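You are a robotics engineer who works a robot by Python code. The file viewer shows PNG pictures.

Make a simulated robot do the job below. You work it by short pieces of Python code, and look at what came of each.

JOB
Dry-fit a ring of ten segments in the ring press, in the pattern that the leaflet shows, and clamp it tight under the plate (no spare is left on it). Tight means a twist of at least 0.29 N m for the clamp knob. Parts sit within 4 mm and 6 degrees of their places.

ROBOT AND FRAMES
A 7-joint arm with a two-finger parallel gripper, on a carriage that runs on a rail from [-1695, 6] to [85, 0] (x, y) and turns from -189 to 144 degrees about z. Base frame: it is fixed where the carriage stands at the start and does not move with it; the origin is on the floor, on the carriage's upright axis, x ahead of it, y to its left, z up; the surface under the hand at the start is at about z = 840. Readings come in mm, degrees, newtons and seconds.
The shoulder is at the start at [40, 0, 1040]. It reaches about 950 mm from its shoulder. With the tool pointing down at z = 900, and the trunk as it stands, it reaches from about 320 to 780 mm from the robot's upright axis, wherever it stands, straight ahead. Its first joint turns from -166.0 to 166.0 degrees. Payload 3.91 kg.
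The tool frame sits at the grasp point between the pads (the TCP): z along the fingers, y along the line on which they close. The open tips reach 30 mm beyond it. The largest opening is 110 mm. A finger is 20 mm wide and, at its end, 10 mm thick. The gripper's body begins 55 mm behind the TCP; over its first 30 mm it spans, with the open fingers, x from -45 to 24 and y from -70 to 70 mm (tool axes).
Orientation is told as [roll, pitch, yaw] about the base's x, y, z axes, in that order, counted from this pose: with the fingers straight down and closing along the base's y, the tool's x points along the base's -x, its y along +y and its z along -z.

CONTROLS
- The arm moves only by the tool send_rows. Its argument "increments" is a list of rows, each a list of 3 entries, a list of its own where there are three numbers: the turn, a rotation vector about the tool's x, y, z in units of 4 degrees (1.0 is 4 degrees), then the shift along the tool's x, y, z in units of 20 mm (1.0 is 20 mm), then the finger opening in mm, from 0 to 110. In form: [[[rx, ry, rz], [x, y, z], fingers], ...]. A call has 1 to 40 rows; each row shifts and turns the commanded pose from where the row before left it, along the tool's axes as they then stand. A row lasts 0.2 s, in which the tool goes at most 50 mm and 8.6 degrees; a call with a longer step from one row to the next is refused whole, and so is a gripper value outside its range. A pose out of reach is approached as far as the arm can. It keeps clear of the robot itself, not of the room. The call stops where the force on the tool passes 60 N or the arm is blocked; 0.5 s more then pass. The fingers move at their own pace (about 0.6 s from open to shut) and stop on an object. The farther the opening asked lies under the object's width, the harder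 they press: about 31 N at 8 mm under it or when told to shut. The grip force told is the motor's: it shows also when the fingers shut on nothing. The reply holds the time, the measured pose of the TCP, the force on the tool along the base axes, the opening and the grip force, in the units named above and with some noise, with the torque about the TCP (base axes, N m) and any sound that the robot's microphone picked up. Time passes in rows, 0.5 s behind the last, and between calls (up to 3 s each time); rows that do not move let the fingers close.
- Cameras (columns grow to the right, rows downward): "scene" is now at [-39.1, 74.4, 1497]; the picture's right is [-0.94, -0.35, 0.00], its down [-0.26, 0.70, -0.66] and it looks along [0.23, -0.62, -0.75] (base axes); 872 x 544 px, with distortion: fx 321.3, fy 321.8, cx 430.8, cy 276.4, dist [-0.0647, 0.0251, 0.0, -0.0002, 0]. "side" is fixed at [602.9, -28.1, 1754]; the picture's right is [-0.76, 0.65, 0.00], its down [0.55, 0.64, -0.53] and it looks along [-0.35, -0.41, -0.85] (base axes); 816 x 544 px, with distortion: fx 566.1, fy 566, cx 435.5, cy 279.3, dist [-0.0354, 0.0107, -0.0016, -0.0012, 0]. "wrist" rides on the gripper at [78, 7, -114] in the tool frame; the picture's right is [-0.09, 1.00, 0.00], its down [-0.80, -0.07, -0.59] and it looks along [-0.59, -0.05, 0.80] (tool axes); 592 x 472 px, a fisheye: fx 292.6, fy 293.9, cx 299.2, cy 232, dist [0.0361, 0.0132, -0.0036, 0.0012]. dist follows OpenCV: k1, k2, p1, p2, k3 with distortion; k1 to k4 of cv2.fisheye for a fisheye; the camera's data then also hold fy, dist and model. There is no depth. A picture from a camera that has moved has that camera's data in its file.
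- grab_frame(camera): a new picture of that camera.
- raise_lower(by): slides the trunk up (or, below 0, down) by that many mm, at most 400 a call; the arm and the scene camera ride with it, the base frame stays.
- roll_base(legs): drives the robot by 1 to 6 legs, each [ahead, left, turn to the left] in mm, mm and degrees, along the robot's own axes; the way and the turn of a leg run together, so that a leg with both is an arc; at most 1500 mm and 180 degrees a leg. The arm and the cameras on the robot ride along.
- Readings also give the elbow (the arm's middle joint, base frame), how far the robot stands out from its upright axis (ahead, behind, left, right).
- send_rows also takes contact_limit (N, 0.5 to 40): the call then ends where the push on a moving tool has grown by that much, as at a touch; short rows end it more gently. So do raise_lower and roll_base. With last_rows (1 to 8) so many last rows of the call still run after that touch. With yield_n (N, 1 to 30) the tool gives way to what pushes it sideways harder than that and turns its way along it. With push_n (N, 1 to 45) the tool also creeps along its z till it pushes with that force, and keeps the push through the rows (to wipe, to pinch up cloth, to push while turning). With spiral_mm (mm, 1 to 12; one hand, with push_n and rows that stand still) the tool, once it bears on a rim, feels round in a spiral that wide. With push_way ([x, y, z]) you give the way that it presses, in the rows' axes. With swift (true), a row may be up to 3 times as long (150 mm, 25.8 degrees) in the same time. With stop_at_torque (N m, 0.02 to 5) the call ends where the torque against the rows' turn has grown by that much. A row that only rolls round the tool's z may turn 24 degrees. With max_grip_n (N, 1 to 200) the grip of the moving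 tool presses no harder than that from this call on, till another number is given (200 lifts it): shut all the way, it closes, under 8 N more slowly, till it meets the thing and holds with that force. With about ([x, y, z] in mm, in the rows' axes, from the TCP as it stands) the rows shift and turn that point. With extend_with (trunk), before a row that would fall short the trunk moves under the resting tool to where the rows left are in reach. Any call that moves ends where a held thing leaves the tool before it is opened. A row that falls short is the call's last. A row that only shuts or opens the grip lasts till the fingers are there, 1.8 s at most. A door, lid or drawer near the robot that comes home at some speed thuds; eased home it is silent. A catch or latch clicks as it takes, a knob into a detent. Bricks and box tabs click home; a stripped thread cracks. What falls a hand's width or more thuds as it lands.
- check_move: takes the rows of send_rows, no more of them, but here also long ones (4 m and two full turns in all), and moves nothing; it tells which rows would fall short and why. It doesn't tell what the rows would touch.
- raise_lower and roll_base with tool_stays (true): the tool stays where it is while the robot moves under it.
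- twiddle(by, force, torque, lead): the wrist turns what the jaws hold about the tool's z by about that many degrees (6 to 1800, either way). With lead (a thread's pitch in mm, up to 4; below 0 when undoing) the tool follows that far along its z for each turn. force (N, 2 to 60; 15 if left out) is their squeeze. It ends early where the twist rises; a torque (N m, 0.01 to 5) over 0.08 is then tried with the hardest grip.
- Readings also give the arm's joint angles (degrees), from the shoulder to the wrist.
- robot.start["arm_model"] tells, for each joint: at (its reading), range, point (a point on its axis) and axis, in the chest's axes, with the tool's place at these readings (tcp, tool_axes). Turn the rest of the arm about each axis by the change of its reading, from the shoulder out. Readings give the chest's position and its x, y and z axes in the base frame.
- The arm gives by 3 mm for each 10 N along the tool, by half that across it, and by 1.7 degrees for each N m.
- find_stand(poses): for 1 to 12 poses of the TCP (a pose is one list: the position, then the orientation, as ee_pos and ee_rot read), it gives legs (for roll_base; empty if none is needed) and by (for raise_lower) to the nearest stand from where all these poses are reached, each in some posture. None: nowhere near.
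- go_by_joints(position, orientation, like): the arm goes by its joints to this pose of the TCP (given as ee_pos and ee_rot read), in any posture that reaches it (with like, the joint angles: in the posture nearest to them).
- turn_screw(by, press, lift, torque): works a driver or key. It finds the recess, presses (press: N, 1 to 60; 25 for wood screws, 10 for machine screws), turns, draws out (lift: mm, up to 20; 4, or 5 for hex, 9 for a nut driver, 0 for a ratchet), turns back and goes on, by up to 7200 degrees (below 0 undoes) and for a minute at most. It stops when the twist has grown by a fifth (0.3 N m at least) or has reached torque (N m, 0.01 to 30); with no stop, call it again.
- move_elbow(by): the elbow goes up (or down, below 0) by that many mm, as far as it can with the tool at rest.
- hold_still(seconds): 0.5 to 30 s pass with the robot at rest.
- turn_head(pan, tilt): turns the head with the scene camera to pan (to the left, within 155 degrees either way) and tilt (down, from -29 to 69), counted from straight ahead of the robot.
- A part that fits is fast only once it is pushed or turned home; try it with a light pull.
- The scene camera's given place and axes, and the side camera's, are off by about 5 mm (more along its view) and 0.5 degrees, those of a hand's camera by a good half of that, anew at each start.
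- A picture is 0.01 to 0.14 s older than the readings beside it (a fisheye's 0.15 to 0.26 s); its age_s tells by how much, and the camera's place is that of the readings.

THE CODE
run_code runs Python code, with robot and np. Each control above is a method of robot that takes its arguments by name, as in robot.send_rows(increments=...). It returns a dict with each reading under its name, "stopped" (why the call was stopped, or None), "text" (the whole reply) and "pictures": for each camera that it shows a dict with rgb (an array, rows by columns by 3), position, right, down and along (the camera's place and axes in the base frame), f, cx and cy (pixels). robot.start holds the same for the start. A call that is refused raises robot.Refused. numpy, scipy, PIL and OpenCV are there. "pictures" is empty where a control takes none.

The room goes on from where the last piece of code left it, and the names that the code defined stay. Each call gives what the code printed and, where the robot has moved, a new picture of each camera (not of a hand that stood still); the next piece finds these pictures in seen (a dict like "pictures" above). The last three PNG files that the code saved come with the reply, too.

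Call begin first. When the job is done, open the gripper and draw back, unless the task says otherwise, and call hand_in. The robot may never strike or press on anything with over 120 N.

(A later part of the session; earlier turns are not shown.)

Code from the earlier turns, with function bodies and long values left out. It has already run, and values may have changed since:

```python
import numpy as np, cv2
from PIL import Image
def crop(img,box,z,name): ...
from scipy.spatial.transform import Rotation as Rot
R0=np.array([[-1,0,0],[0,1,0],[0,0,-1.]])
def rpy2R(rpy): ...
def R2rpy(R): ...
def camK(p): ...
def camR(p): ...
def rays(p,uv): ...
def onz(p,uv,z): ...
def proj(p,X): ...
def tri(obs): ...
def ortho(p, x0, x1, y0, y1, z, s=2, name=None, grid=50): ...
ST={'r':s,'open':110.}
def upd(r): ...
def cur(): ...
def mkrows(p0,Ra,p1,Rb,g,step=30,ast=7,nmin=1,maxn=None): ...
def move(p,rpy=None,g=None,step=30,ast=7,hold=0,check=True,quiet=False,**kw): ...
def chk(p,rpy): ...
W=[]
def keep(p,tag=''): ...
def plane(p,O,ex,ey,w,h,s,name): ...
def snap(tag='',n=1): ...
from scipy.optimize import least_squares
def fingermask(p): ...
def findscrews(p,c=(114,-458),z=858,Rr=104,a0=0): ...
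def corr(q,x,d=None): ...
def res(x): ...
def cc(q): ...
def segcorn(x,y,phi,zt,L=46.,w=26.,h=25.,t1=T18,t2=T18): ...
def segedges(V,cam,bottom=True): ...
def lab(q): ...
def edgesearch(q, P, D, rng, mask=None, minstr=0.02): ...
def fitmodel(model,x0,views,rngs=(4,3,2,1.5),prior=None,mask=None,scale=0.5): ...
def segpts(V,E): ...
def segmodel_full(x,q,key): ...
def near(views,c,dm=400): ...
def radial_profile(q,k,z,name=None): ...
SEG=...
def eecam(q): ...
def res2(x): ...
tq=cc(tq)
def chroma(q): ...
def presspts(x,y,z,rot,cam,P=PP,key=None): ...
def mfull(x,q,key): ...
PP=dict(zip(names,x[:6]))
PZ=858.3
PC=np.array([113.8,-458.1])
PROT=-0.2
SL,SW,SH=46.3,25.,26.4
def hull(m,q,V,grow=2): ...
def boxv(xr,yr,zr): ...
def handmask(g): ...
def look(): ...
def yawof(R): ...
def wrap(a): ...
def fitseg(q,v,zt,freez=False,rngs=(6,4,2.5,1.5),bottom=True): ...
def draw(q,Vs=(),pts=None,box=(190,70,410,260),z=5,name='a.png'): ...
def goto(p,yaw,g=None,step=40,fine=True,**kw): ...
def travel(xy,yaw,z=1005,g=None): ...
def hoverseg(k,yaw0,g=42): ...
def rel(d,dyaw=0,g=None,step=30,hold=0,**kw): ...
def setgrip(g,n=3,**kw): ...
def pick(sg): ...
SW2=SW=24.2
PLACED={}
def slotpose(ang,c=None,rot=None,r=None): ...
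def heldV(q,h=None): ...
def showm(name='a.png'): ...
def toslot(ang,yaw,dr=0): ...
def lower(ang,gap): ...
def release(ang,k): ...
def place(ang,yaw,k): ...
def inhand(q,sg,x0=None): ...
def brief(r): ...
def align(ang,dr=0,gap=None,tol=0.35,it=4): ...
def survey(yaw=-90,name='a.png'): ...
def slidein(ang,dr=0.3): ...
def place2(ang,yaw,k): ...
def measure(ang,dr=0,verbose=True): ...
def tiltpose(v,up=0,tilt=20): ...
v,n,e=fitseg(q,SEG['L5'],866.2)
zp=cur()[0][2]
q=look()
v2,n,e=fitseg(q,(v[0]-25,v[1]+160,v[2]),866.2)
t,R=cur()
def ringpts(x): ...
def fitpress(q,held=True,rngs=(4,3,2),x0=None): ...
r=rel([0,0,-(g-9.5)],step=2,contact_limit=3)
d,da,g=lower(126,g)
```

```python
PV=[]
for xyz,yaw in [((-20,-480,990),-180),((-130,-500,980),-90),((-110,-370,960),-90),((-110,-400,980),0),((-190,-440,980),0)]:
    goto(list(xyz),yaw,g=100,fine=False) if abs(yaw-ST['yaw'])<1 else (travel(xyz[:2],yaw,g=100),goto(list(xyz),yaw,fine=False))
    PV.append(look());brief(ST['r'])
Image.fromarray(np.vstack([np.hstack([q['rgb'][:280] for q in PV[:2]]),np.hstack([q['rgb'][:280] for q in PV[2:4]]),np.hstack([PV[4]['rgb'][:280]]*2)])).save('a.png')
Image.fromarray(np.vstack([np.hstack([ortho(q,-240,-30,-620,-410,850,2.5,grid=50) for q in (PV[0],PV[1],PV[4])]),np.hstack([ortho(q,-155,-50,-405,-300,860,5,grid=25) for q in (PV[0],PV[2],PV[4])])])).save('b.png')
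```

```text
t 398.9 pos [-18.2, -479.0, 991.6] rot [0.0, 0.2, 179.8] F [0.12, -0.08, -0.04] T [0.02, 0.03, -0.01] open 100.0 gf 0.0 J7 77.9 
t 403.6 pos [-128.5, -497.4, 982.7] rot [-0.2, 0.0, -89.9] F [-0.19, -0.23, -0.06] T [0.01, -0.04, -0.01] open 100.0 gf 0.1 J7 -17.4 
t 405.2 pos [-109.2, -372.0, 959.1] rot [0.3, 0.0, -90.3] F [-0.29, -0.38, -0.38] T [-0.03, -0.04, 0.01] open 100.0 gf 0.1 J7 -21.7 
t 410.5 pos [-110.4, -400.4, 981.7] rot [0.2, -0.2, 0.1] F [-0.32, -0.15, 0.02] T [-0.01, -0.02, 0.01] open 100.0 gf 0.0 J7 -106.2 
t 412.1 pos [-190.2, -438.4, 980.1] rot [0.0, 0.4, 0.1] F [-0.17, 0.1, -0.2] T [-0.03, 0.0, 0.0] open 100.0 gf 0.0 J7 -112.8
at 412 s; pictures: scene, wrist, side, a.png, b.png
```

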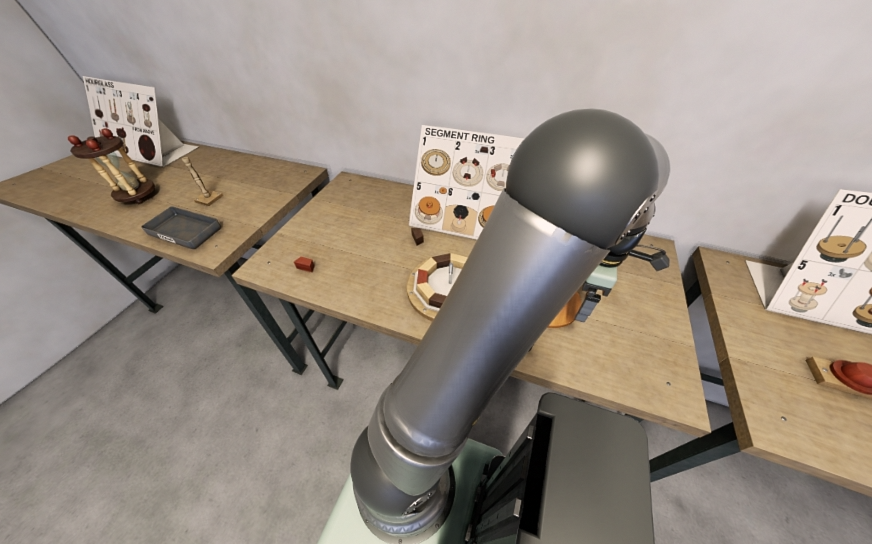

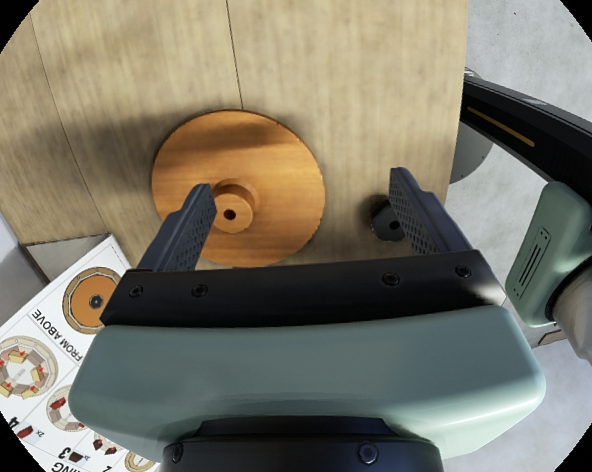

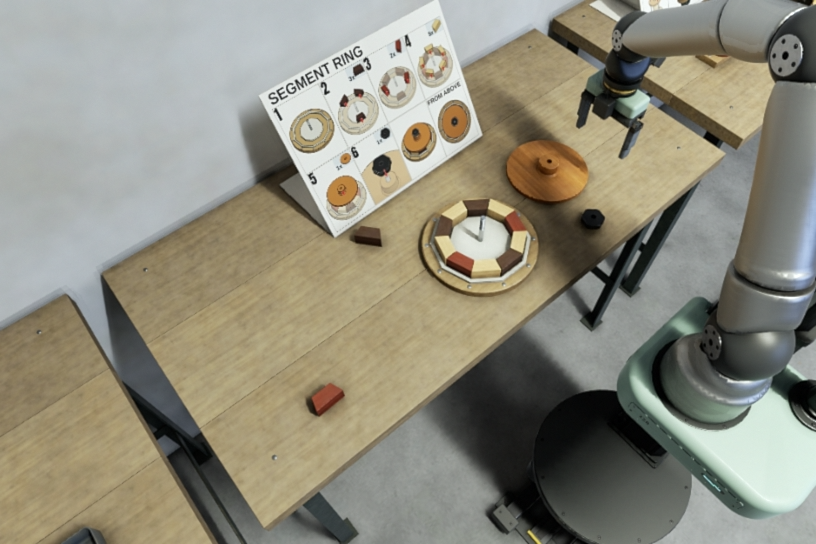

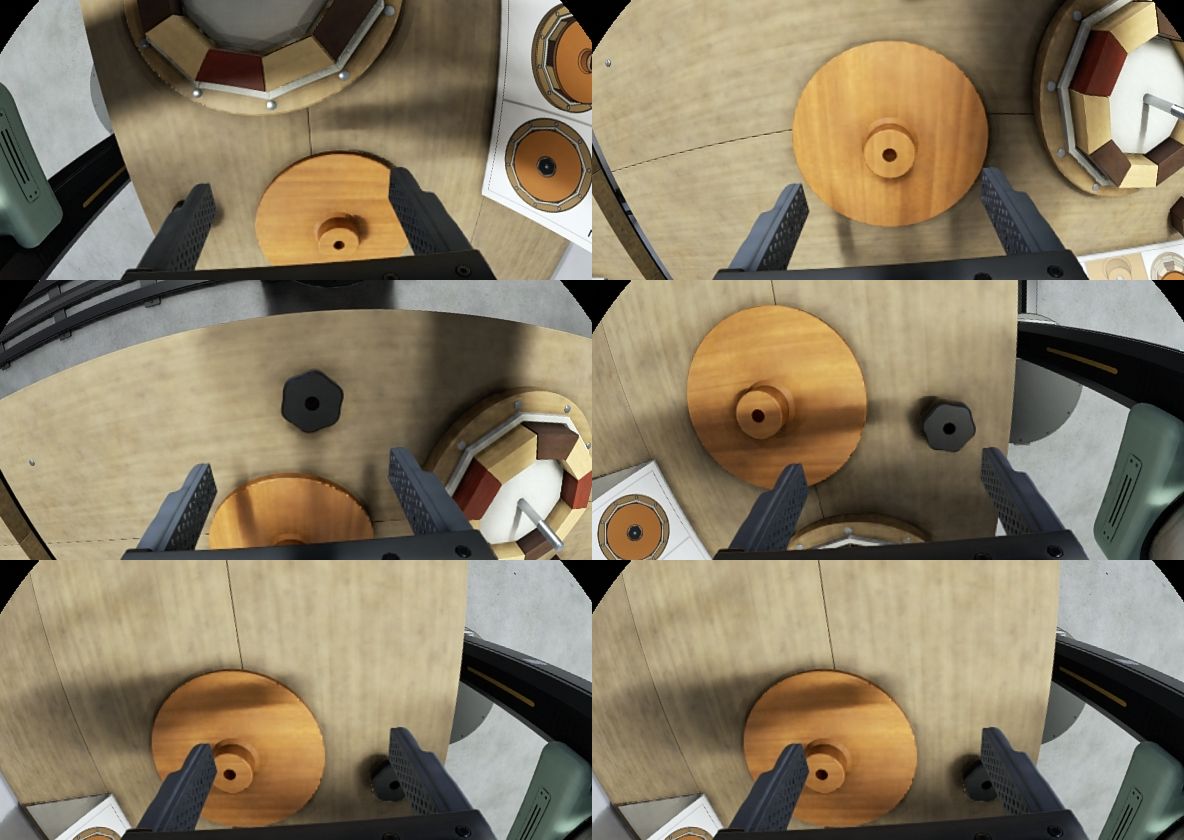

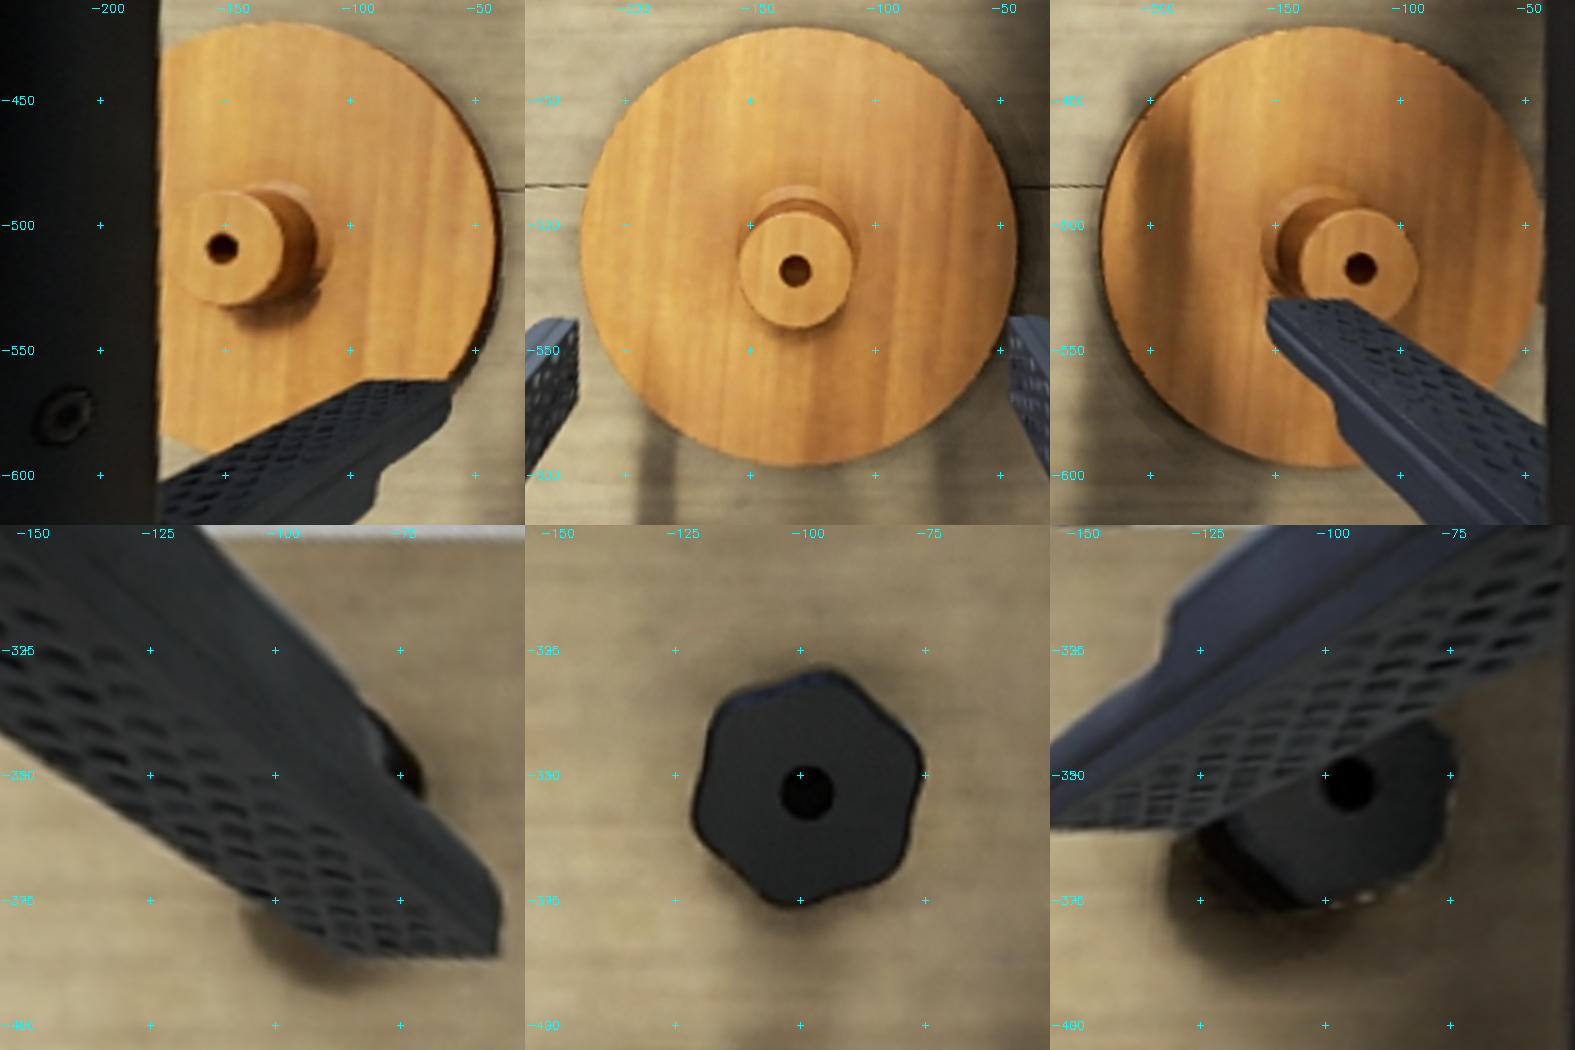

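```python
def circ(c,r,n=40,a0=0,a1=360):
    a=np.radians(np.linspace(a0,a1,n,endpoint=False));return np.array(c)+r*np.c_[np.cos(a),np.sin(a),0*a],np.c_[-np.sin(a),np.cos(a),0*a]
def cat(*L): return np.vstack([l[0] for l in L]),np.vstack([l[1] for l in L]),1
print(tri([(PV[0],(339,245)),(PV[1],(297,155)),(PV[3],(166,135)),(PV[4],(230,214))]))
print(tri([(PV[2],(312,123)),(PV[3],(357,148)),(PV[4],(394,225))]))
mp=lambda x,q,k:cat(circ(x[:3],x[3],30),circ(x[:3],x[4],16),circ([x[0],x[1],x[5]],x[6],60))
X,_=tri([(PV[0],(339,245)),(PV[1],(297,155)),(PV[3],(166,135)),(PV[4],(230,214))])
xp,n,e=fitmodel(mp,np.r_[X,20,5.7,849,88],[PV[i] for i in (0,1,3,4)],rngs=(3,2,1.5));print(np.round(xp,2),n,e)
crop(PV[3]['rgb'],(310,100,400,190),8,'a.png');crop(PV[1]['rgb'],(250,100,340,190),8,'b.png')
crop(W[3]['rgb'],(30,0,120,70),8,'c.png')
```

```text
(array([-131.33270328, -508.11189048,  874.74753783]), [0.7, 0.5, 0.5, 0.2])
(array([ -98.05510401, -352.85035016,  863.44702976]), [0.6, 0.2, 0.5])
[-131.01 -508.86  873.61   21.16    5.51  849.01   88.  ] 315 0.2666650331192177
at 412 s; pictures: a.png, b.png, c.png
```

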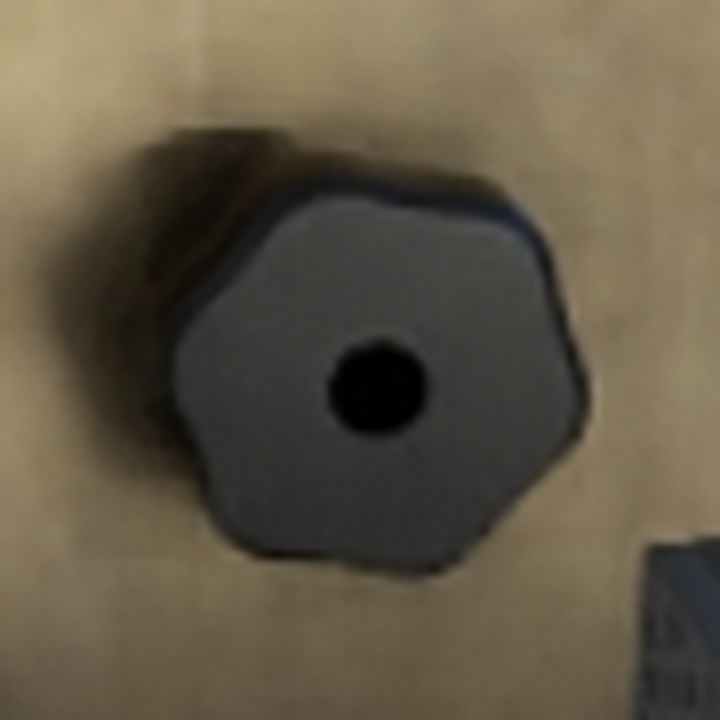

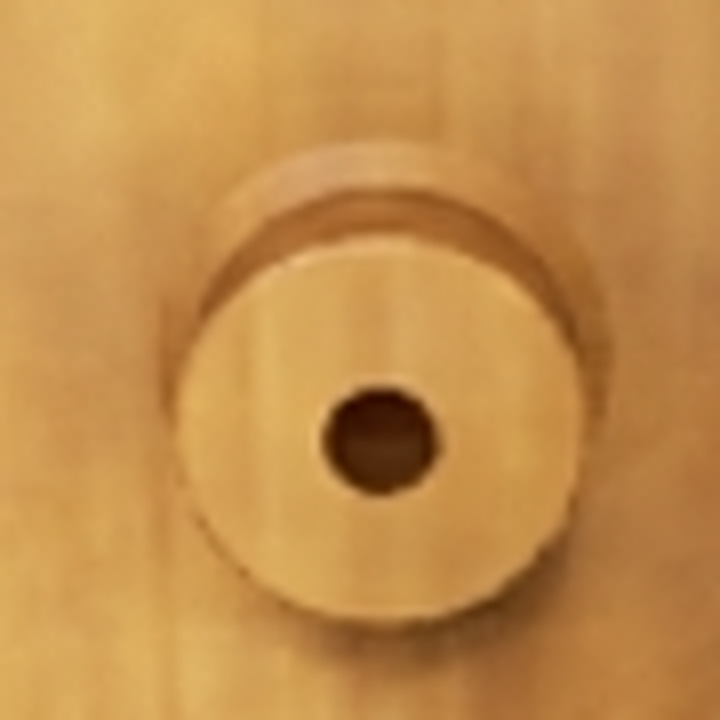

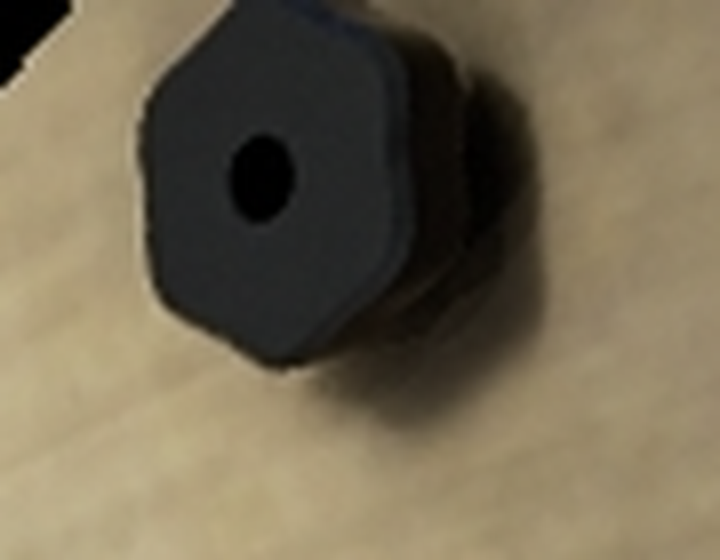

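```python
def fitplate(q,x0,zw=2):
    x0=np.array(x0,float)
    md=lambda x,q,k:cat(circ(x,21.1,40),circ(x,5.55,24),circ(x-[0,0,24.8],88,50))
    x,n,e=fitmodel(md,x0,[q],rngs=(5,3,2,1.5),prior=lambda x:(x-x0)*[.01,.01,zw]);return x,n,e,md(x,q,0)[0]
PL=np.array([-131.1,-508.6,874.])
travel(PL[:2],-90,g=60);goto([PL[0],PL[1],925],-90,g=60)
q=look();x,n,e,P=fitplate(q,PL);print(x,n,e,q['cp']);assert n>40 and np.linalg.norm(x[:2]-PL[:2])<4
d=x[:2]-q['cp'][:2];rel([*d,905-q['cp'][2]])
r=rel([0,0,-18.5],step=4,contact_limit=5);assert not r['stopped']
q=look();x,n,e,P=fitplate(q,PL);print(x,n,e,q['cp']);d=x[:2]-q['cp'][:2]
if np.linalg.norm(d)>0.7: rel([*d,0])
r=setgrip(0,6,max_grip_n=40);brief(r);zpl=cur()[0][2]
rel([0,0,6],step=3);rel([0,0,30],step=10);r=upd(robot.hold_still(seconds=2));brief(r)
def toolview(q):
    o=dict(q);o['position']=R0@tq['position'];o['right'],o['down'],o['along']=(R0@camR(tq)).T;return o
q=look();o=toolview(q);hp,n,e,P=fitplate(o,[0,0,874-zpl],0.5);print('in hand',hp,n,e)
draw(o,pts=P,box=(130,20,470,280),z=4);
```

```text
[-131.29683363 -508.26186345  873.31493091] 98 0.2161408189957195 [-129.04169474 -508.17311719  923.63995599]
[-131.80612022 -508.16711579  873.08159444] 91 0.2877878010331479 [-131.71769599 -509.10679908  885.61193347]
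t 422.4 pos [-131.8, -507.0, 885.9] rot [0.0, -0.1, -89.9] F [0.24, -0.04, 1.73] T [-0.06, -0.24, 0.1] open 41.6 gf 30.8 J7 -21.0 
t 426.1 pos [-130.9, -506.9, 922.0] rot [0.0, -0.1, -89.9] F [-0.01, -0.09, -2.17] T [-0.02, 0.03, -0.03] open 41.5 gf 31.3 J7 -20.9 
in hand [ -0.10678458   0.01719648 -12.32776144] 84 0.30450851856803685
at 427 s; pictures: scene, wrist, side, a.png
```

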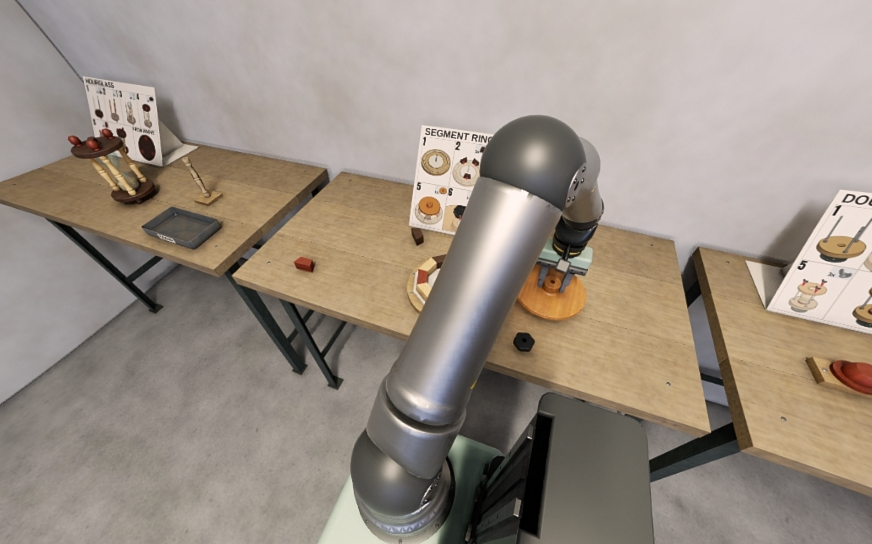

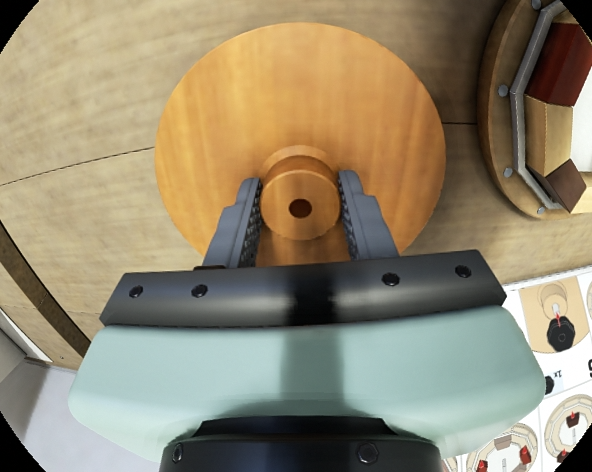

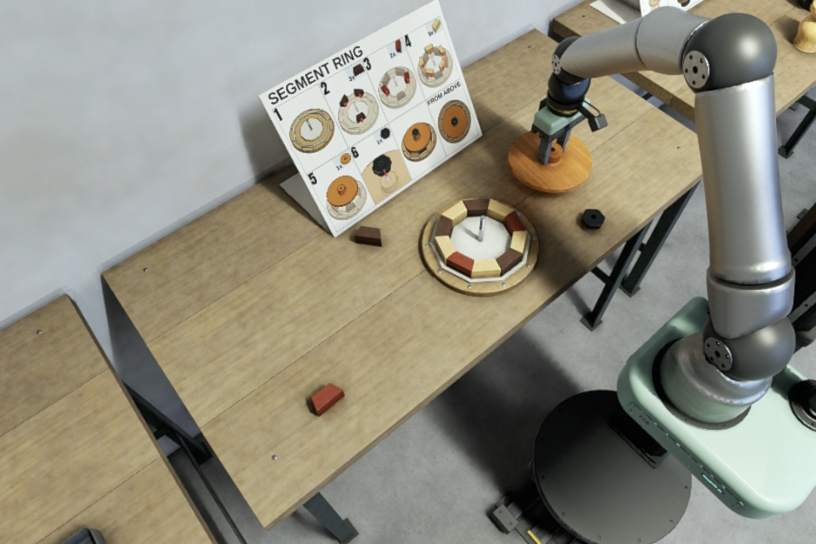

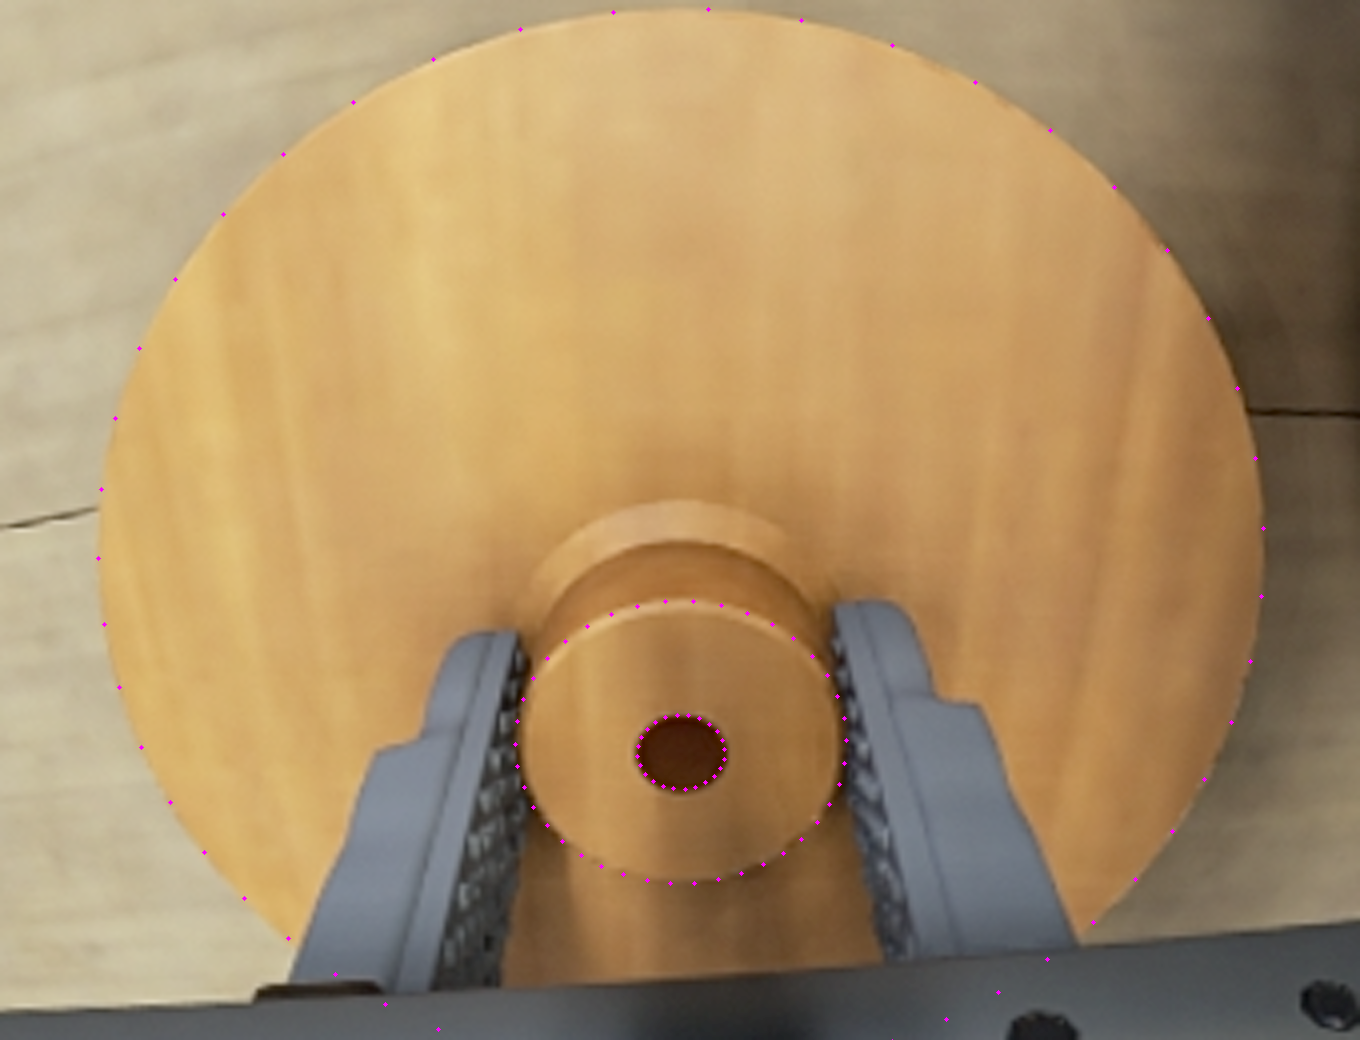

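```python
travel(PC,-90,z=1003);goto([PC[0],PC[1],988],-90)
q=look();brief(ST['r']);print(q['cp'])
print(findscrews(q))
a=np.radians(36*np.arange(10)-0.15);SC=np.c_[PC[0]+105.7*np.cos(a),PC[1]+105.7*np.sin(a),np.full(10,857.4)]
draw(q,pts=np.vstack([SC,circ([*PC,858],113.5,90)[0]]),box=(130,0,470,200),z=4);
```

```text
t 431.3 pos [113.7, -458.3, 987.9] rot [0.0, -0.1, -90.1] F [-0.02, -0.44, -2.27] T [0.04, -0.01, -0.02] open 41.5 gf 30.9 J7 9.2 
[ 113.94042592 -457.50336235  987.03691251]
{2: array([331.55318811,  10.13794185]), 3: array([245.90064853,  18.96016922])}
at 431 s; pictures: scene, wrist, side, a.png
```

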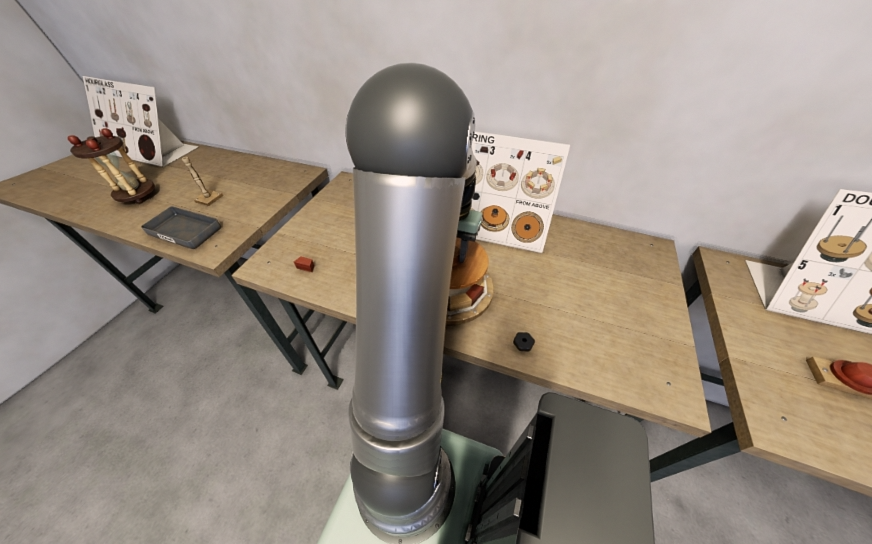

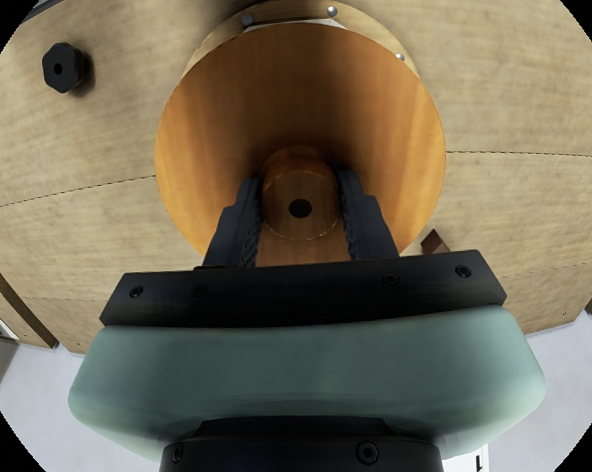

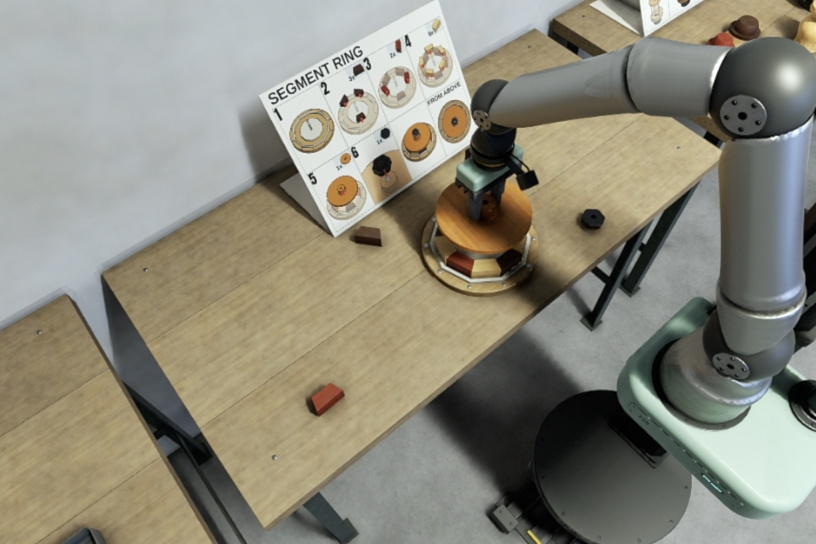

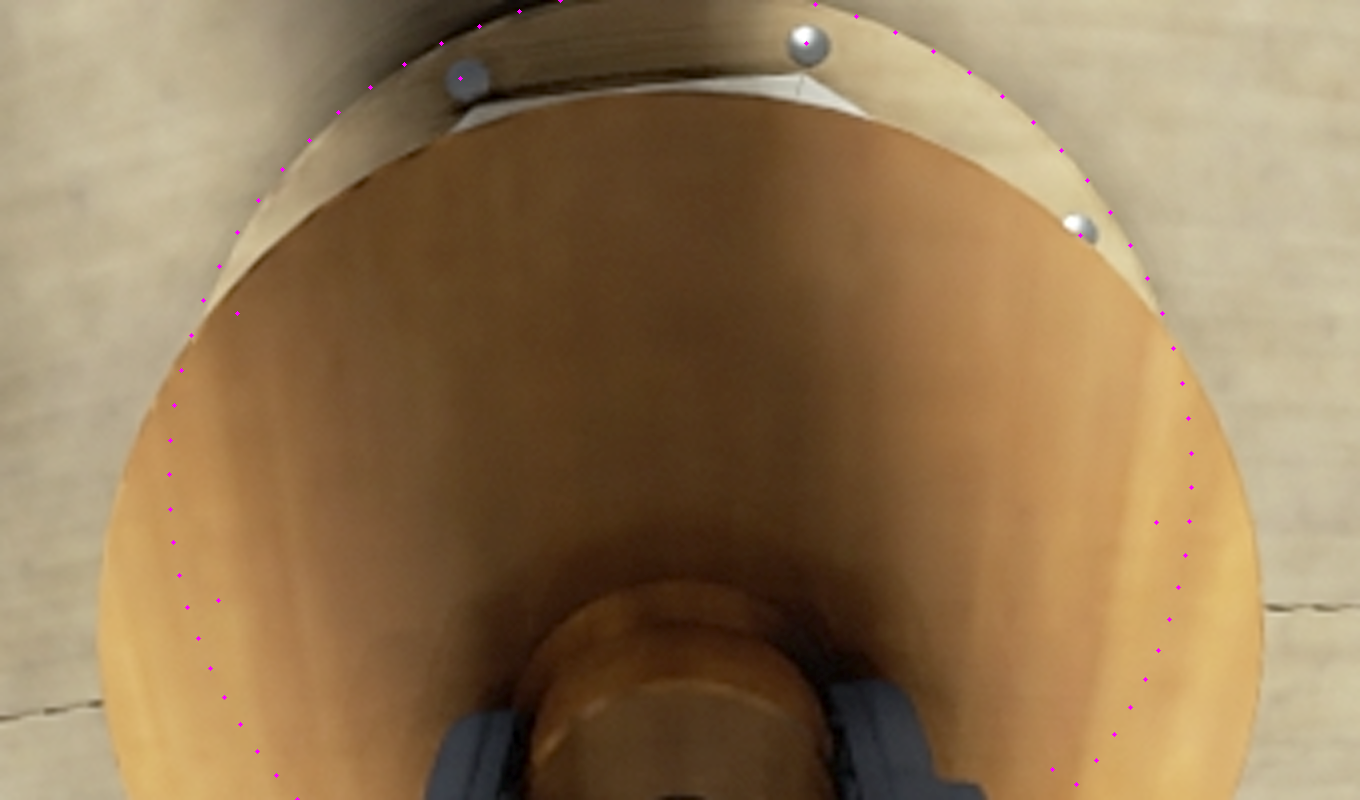

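```python
o_=findscrews(q);dd=np.mean([onz(q,u,857.4)[0][:2]-SC[k,:2] for k,u in o_.items()],0);print(dd)
d=PC+dd-q['cp'][:2];print(d)
rel([*d,-3])
r=rel([0,0,-22],step=1,contact_limit=3);brief(r)
q=look();brief(ST['r'])
```

```text
[0.6208775  0.13475978]
[ 0.48045158 -0.46187787]
t 436.7 pos [113.1, -459.4, 963.3] rot [0.0, 0.0, -90.1] F [-0.5, -0.2, -2.5] T [0.0, 0.01, -0.02] open 41.5 gf 31.4 J7 10.1 
t 437.2 pos [113.2, -459.5, 963.5] rot [0.0, -0.1, -90.1] F [0.06, -0.09, -2.28] T [0.0, -0.02, -0.03] open 41.5 gf 31.3 J7 10.1
at 437 s; pictures: scene, wrist, side
```

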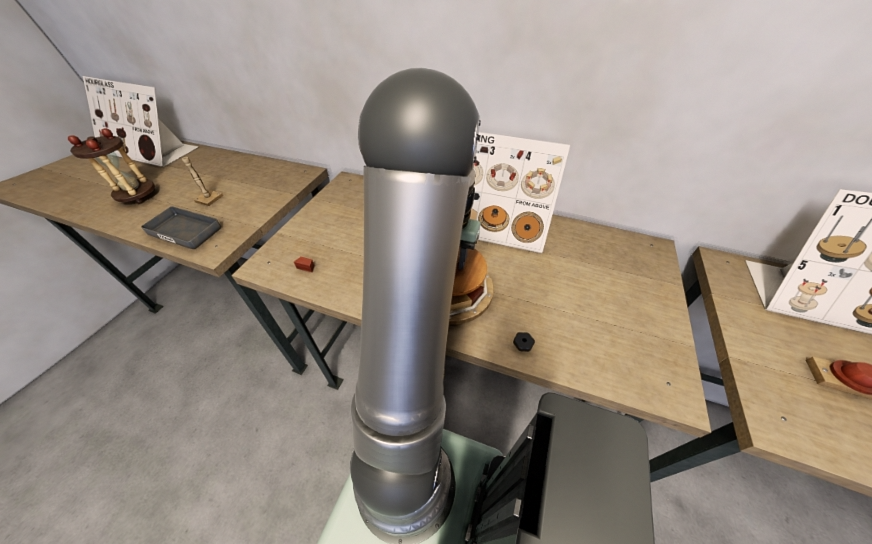

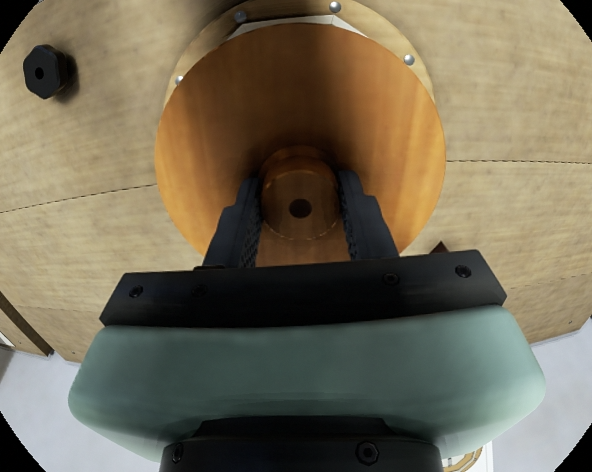

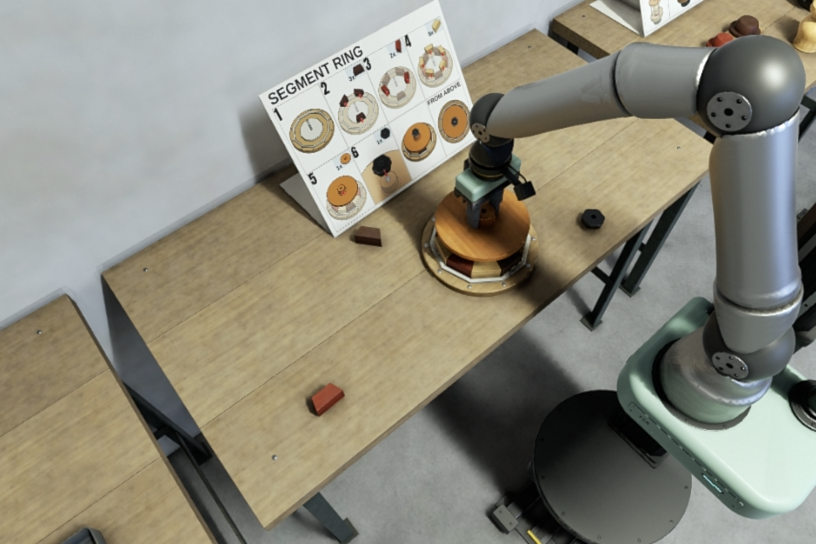

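```python
r=rel([0,0,-26],step=2,contact_limit=4)
if not r['stopped']: r=rel([0,0,-11],step=1,contact_limit=5)
q=look();brief(ST['r']);print(zpl+44.4)
assert r['stopped'] and abs(ST['r']['ee_pos'][2]-zpl-44.4)<2.2
setgrip(60,4);rel([0,0,8],step=4);rel([0,0,42])
q=look();x,n,e,P=fitplate(q,[*PC,918.3]);print(x,n,e)
draw(q,pts=P,box=(130,0,470,280),z=4);
```

```text
t 442.5 pos [113.7, -458.9, 933.4] rot [0.0, 0.0, -90.1] F [-0.3, 0.2, -1.5] T [-0.01, -0.02, -0.01] open 41.5 gf 30.8 J7 10.1 STOP stopped in row 8: the force on the tool changed by as much a
t 443.0 pos [113.7, -459.0, 933.5] rot [0.0, 0.0, -90.1] F [-0.1, -0.23, -1.77] T [0.02, 0.01, -0.02] open 41.5 gf 30.2 J7 10.1 
930.3
Traceback (most recent call last):
  File "code45", line 5, in <module>
    assert r['stopped'] and abs(ST['r']['ee_pos'][2]-zpl-44.4)<2.2
           ^^^^^^^^^^^^^^^^^^^^^^^^^^^^^^^^^^^^^^^^^^^^^^^^^^^^^^^
AssertionError
at 443 s; pictures: scene, wrist, side
```

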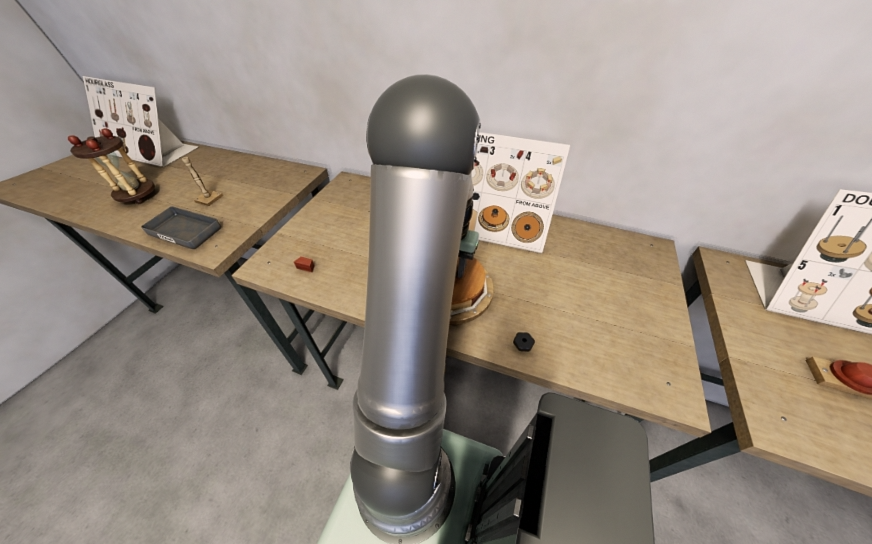

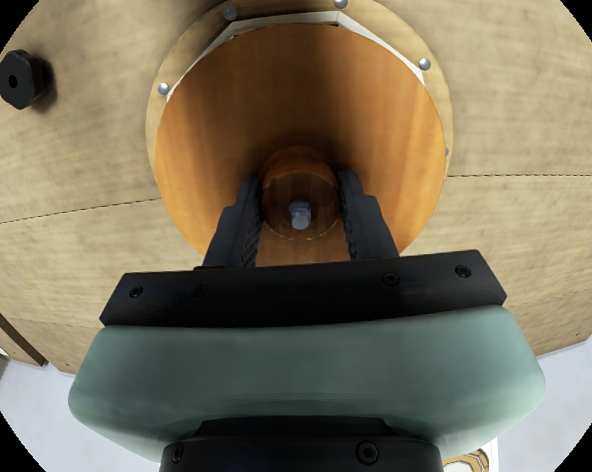

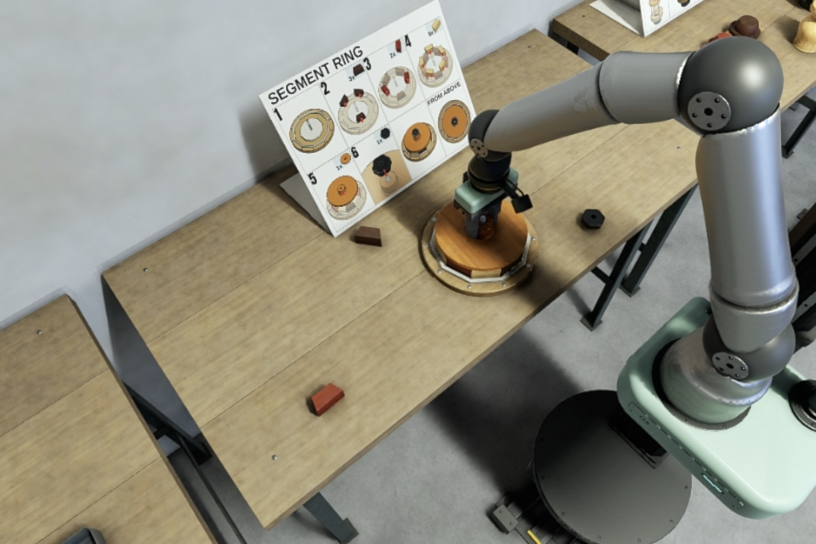

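```python
r=rel([0,0,-7],step=0.7,contact_limit=10)
q=look();brief(ST['r']);print(q['cp'])
o_=findscrews(q);print(o_)
ks=list(o_)
ff=least_squares(lambda d:np.concatenate([proj(q,SC[k]+d)[0]-o_[k] for k in ks]),np.zeros(3));print('press offset',ff.x,ff.fun.round(2))
x,n,e,P=fitplate(q,q['cp']+[0,0,-12.3],0.3);print('hub',x,n,e,'hub above nominal',x[2]-ff.x[2]-918.3)
p=robot.grab_frame(camera='side')['pictures']['side'];crop(p['rgb'],(410,180,550,305),8,'a.png')
```

```text
t 445.0 pos [113.8, -459.0, 933.2] rot [0.0, -0.1, -90.1] F [-0.4, -0.2, -0.3] T [-0.03, -0.03, 0.04] open 41.5 gf 31.3 J7 10.1 STOP stopped in row 7: the force on the tool changed by as much a
t 445.5 pos [113.8, -459.0, 933.2] rot [0.0, -0.1, -90.1] F [-0.07, 0.39, 0.07] T [-0.04, 0.07, 0.01] open 41.5 gf 30.8 J7 10.1 
[ 114.39498214 -458.92173469  933.44007932]
{1: array([425.4054855 ,  62.42450184]), 3: array([228.75122947,  11.93105158]), 4: array([161.14742188,  87.28796382])}
press offset [0.43028597 0.3157707  0.45810522] [-0.14  0.3  -0.07 -0.48  0.17  0.19]
hub [ 114.48323352 -458.99890773  921.02327814] 77 0.28171593674367185 hub above nominal 2.2651729238045846
at 446 s; pictures: scene, wrist, side, a.png
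```

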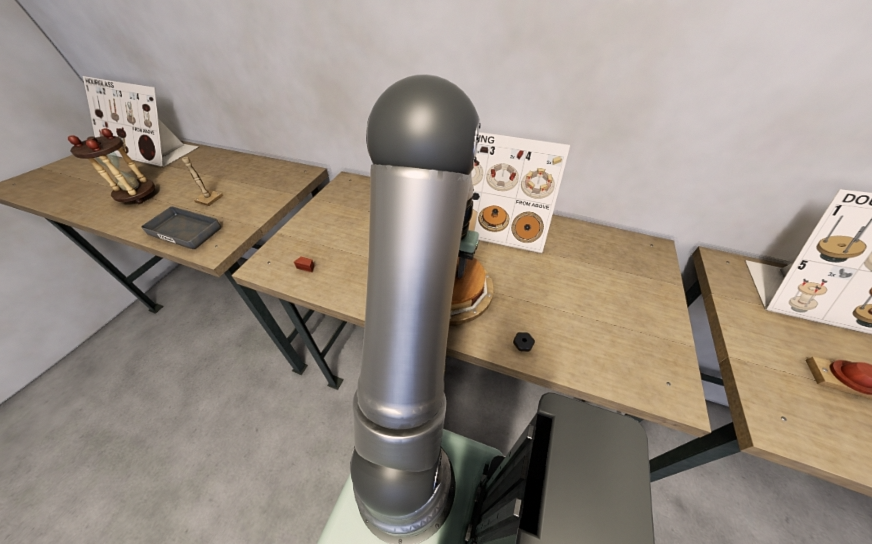

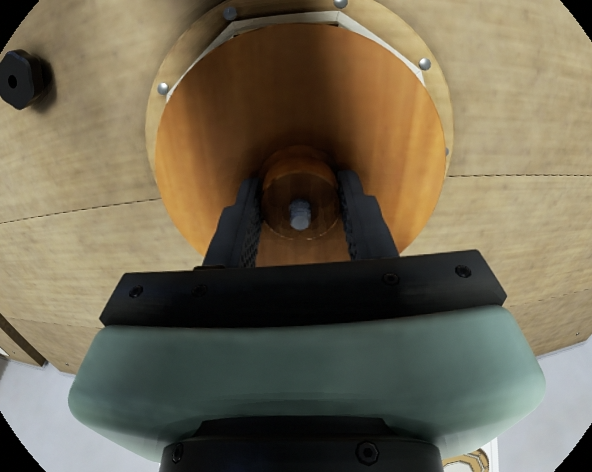

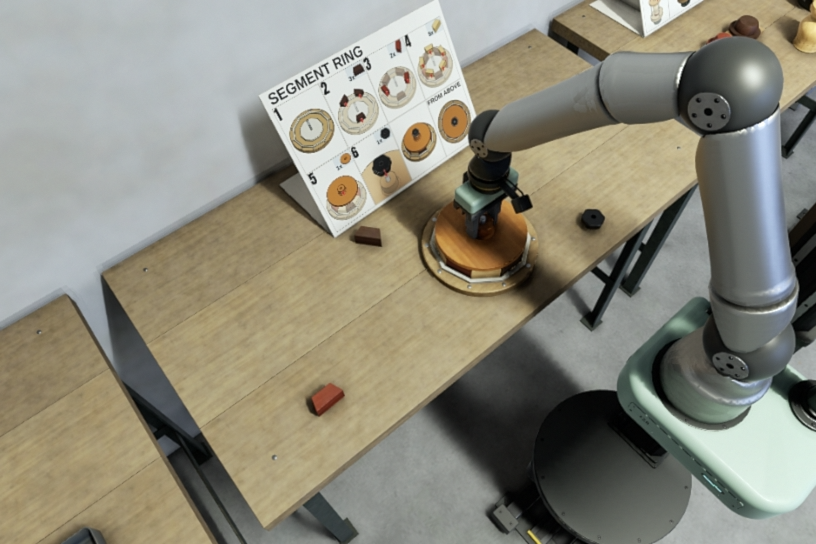

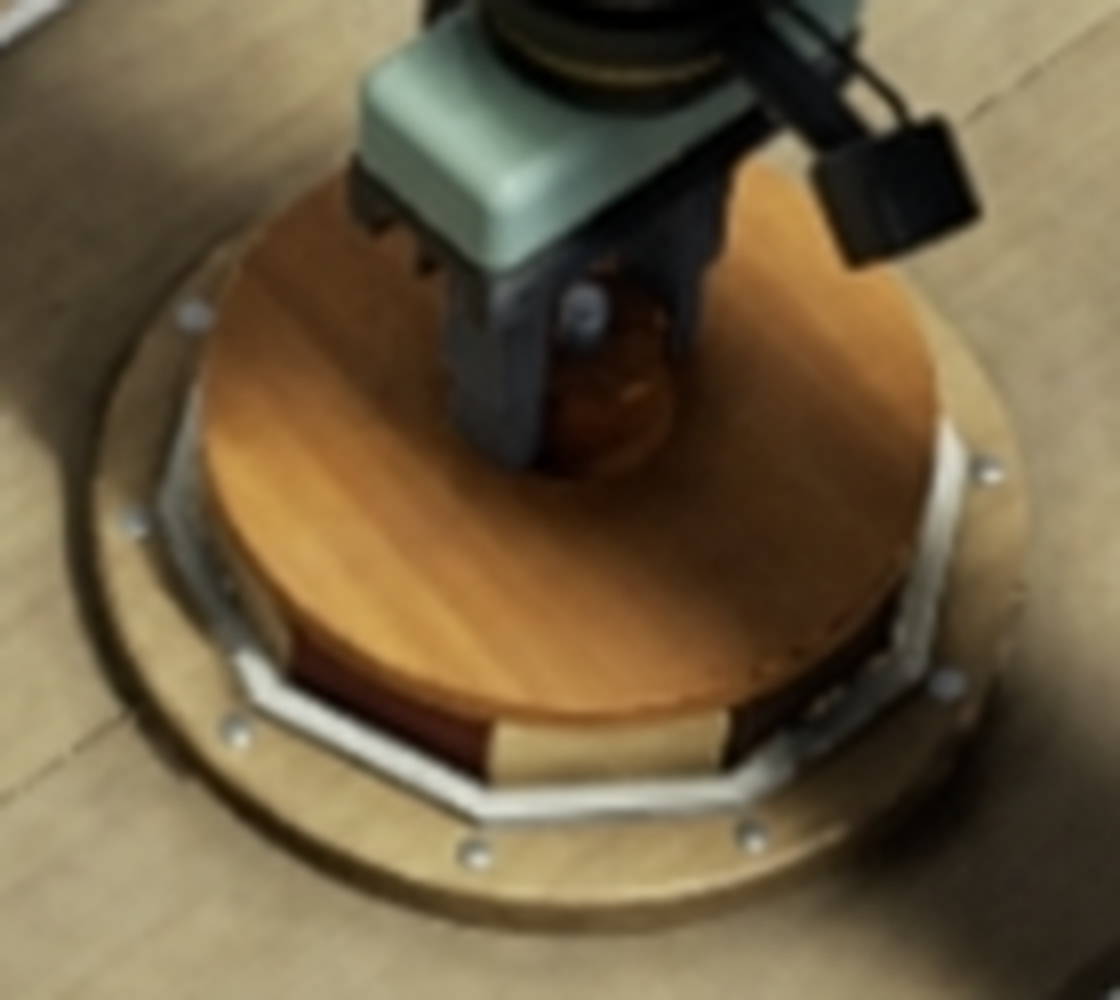

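```python
setgrip(60,4);rel([0,0,8],step=4);rel([0,0,42])
q=look();x,n,e,P=fitplate(q,[*PC,920],0.3);print(x,n,e);xx_,n,e,_=fitpress(q,held=False);
LV=[q]
def leanpose(az,dist,z,tilt):
    # look toward the press from azimuth az, with the camera on the far (lower) side
    a=np.radians(az);n=np.array([np.cos(a),np.sin(a),0])
    R=rpy2R([0,0,az-180])@Rot.from_euler('y',-tilt,degrees=True).as_matrix()
    return np.array([PC[0],PC[1],z])+n*dist,R
travel((300,-458),-180,g=100)
p,R=leanpose(0,150,935,40);chk(p,R)
r=move(p+[0,0,60],R,quiet=True);r=move(p,R,hold=1);q=look();LV.append(q);print(q['position'])
crop(q['rgb'],(150,40,450,230),5,'a.png')
```

```text
[ 113.49599863 -459.57983859  919.39907228] 95 0.25640164749173494
every row is in reach
t 455.2 pos [266.2, -456.9, 933.3] rot [-0.2, -40.1, -179.7] F [-0.7, 0.2, -1.0] T [0.01, 0.0, 0.01] open 100.1 gf 0.0 J7 133.6 
[ 400.42531199 -463.54367849  969.1340206 ]
at 456 s; pictures: scene, wrist, side, a.png
```

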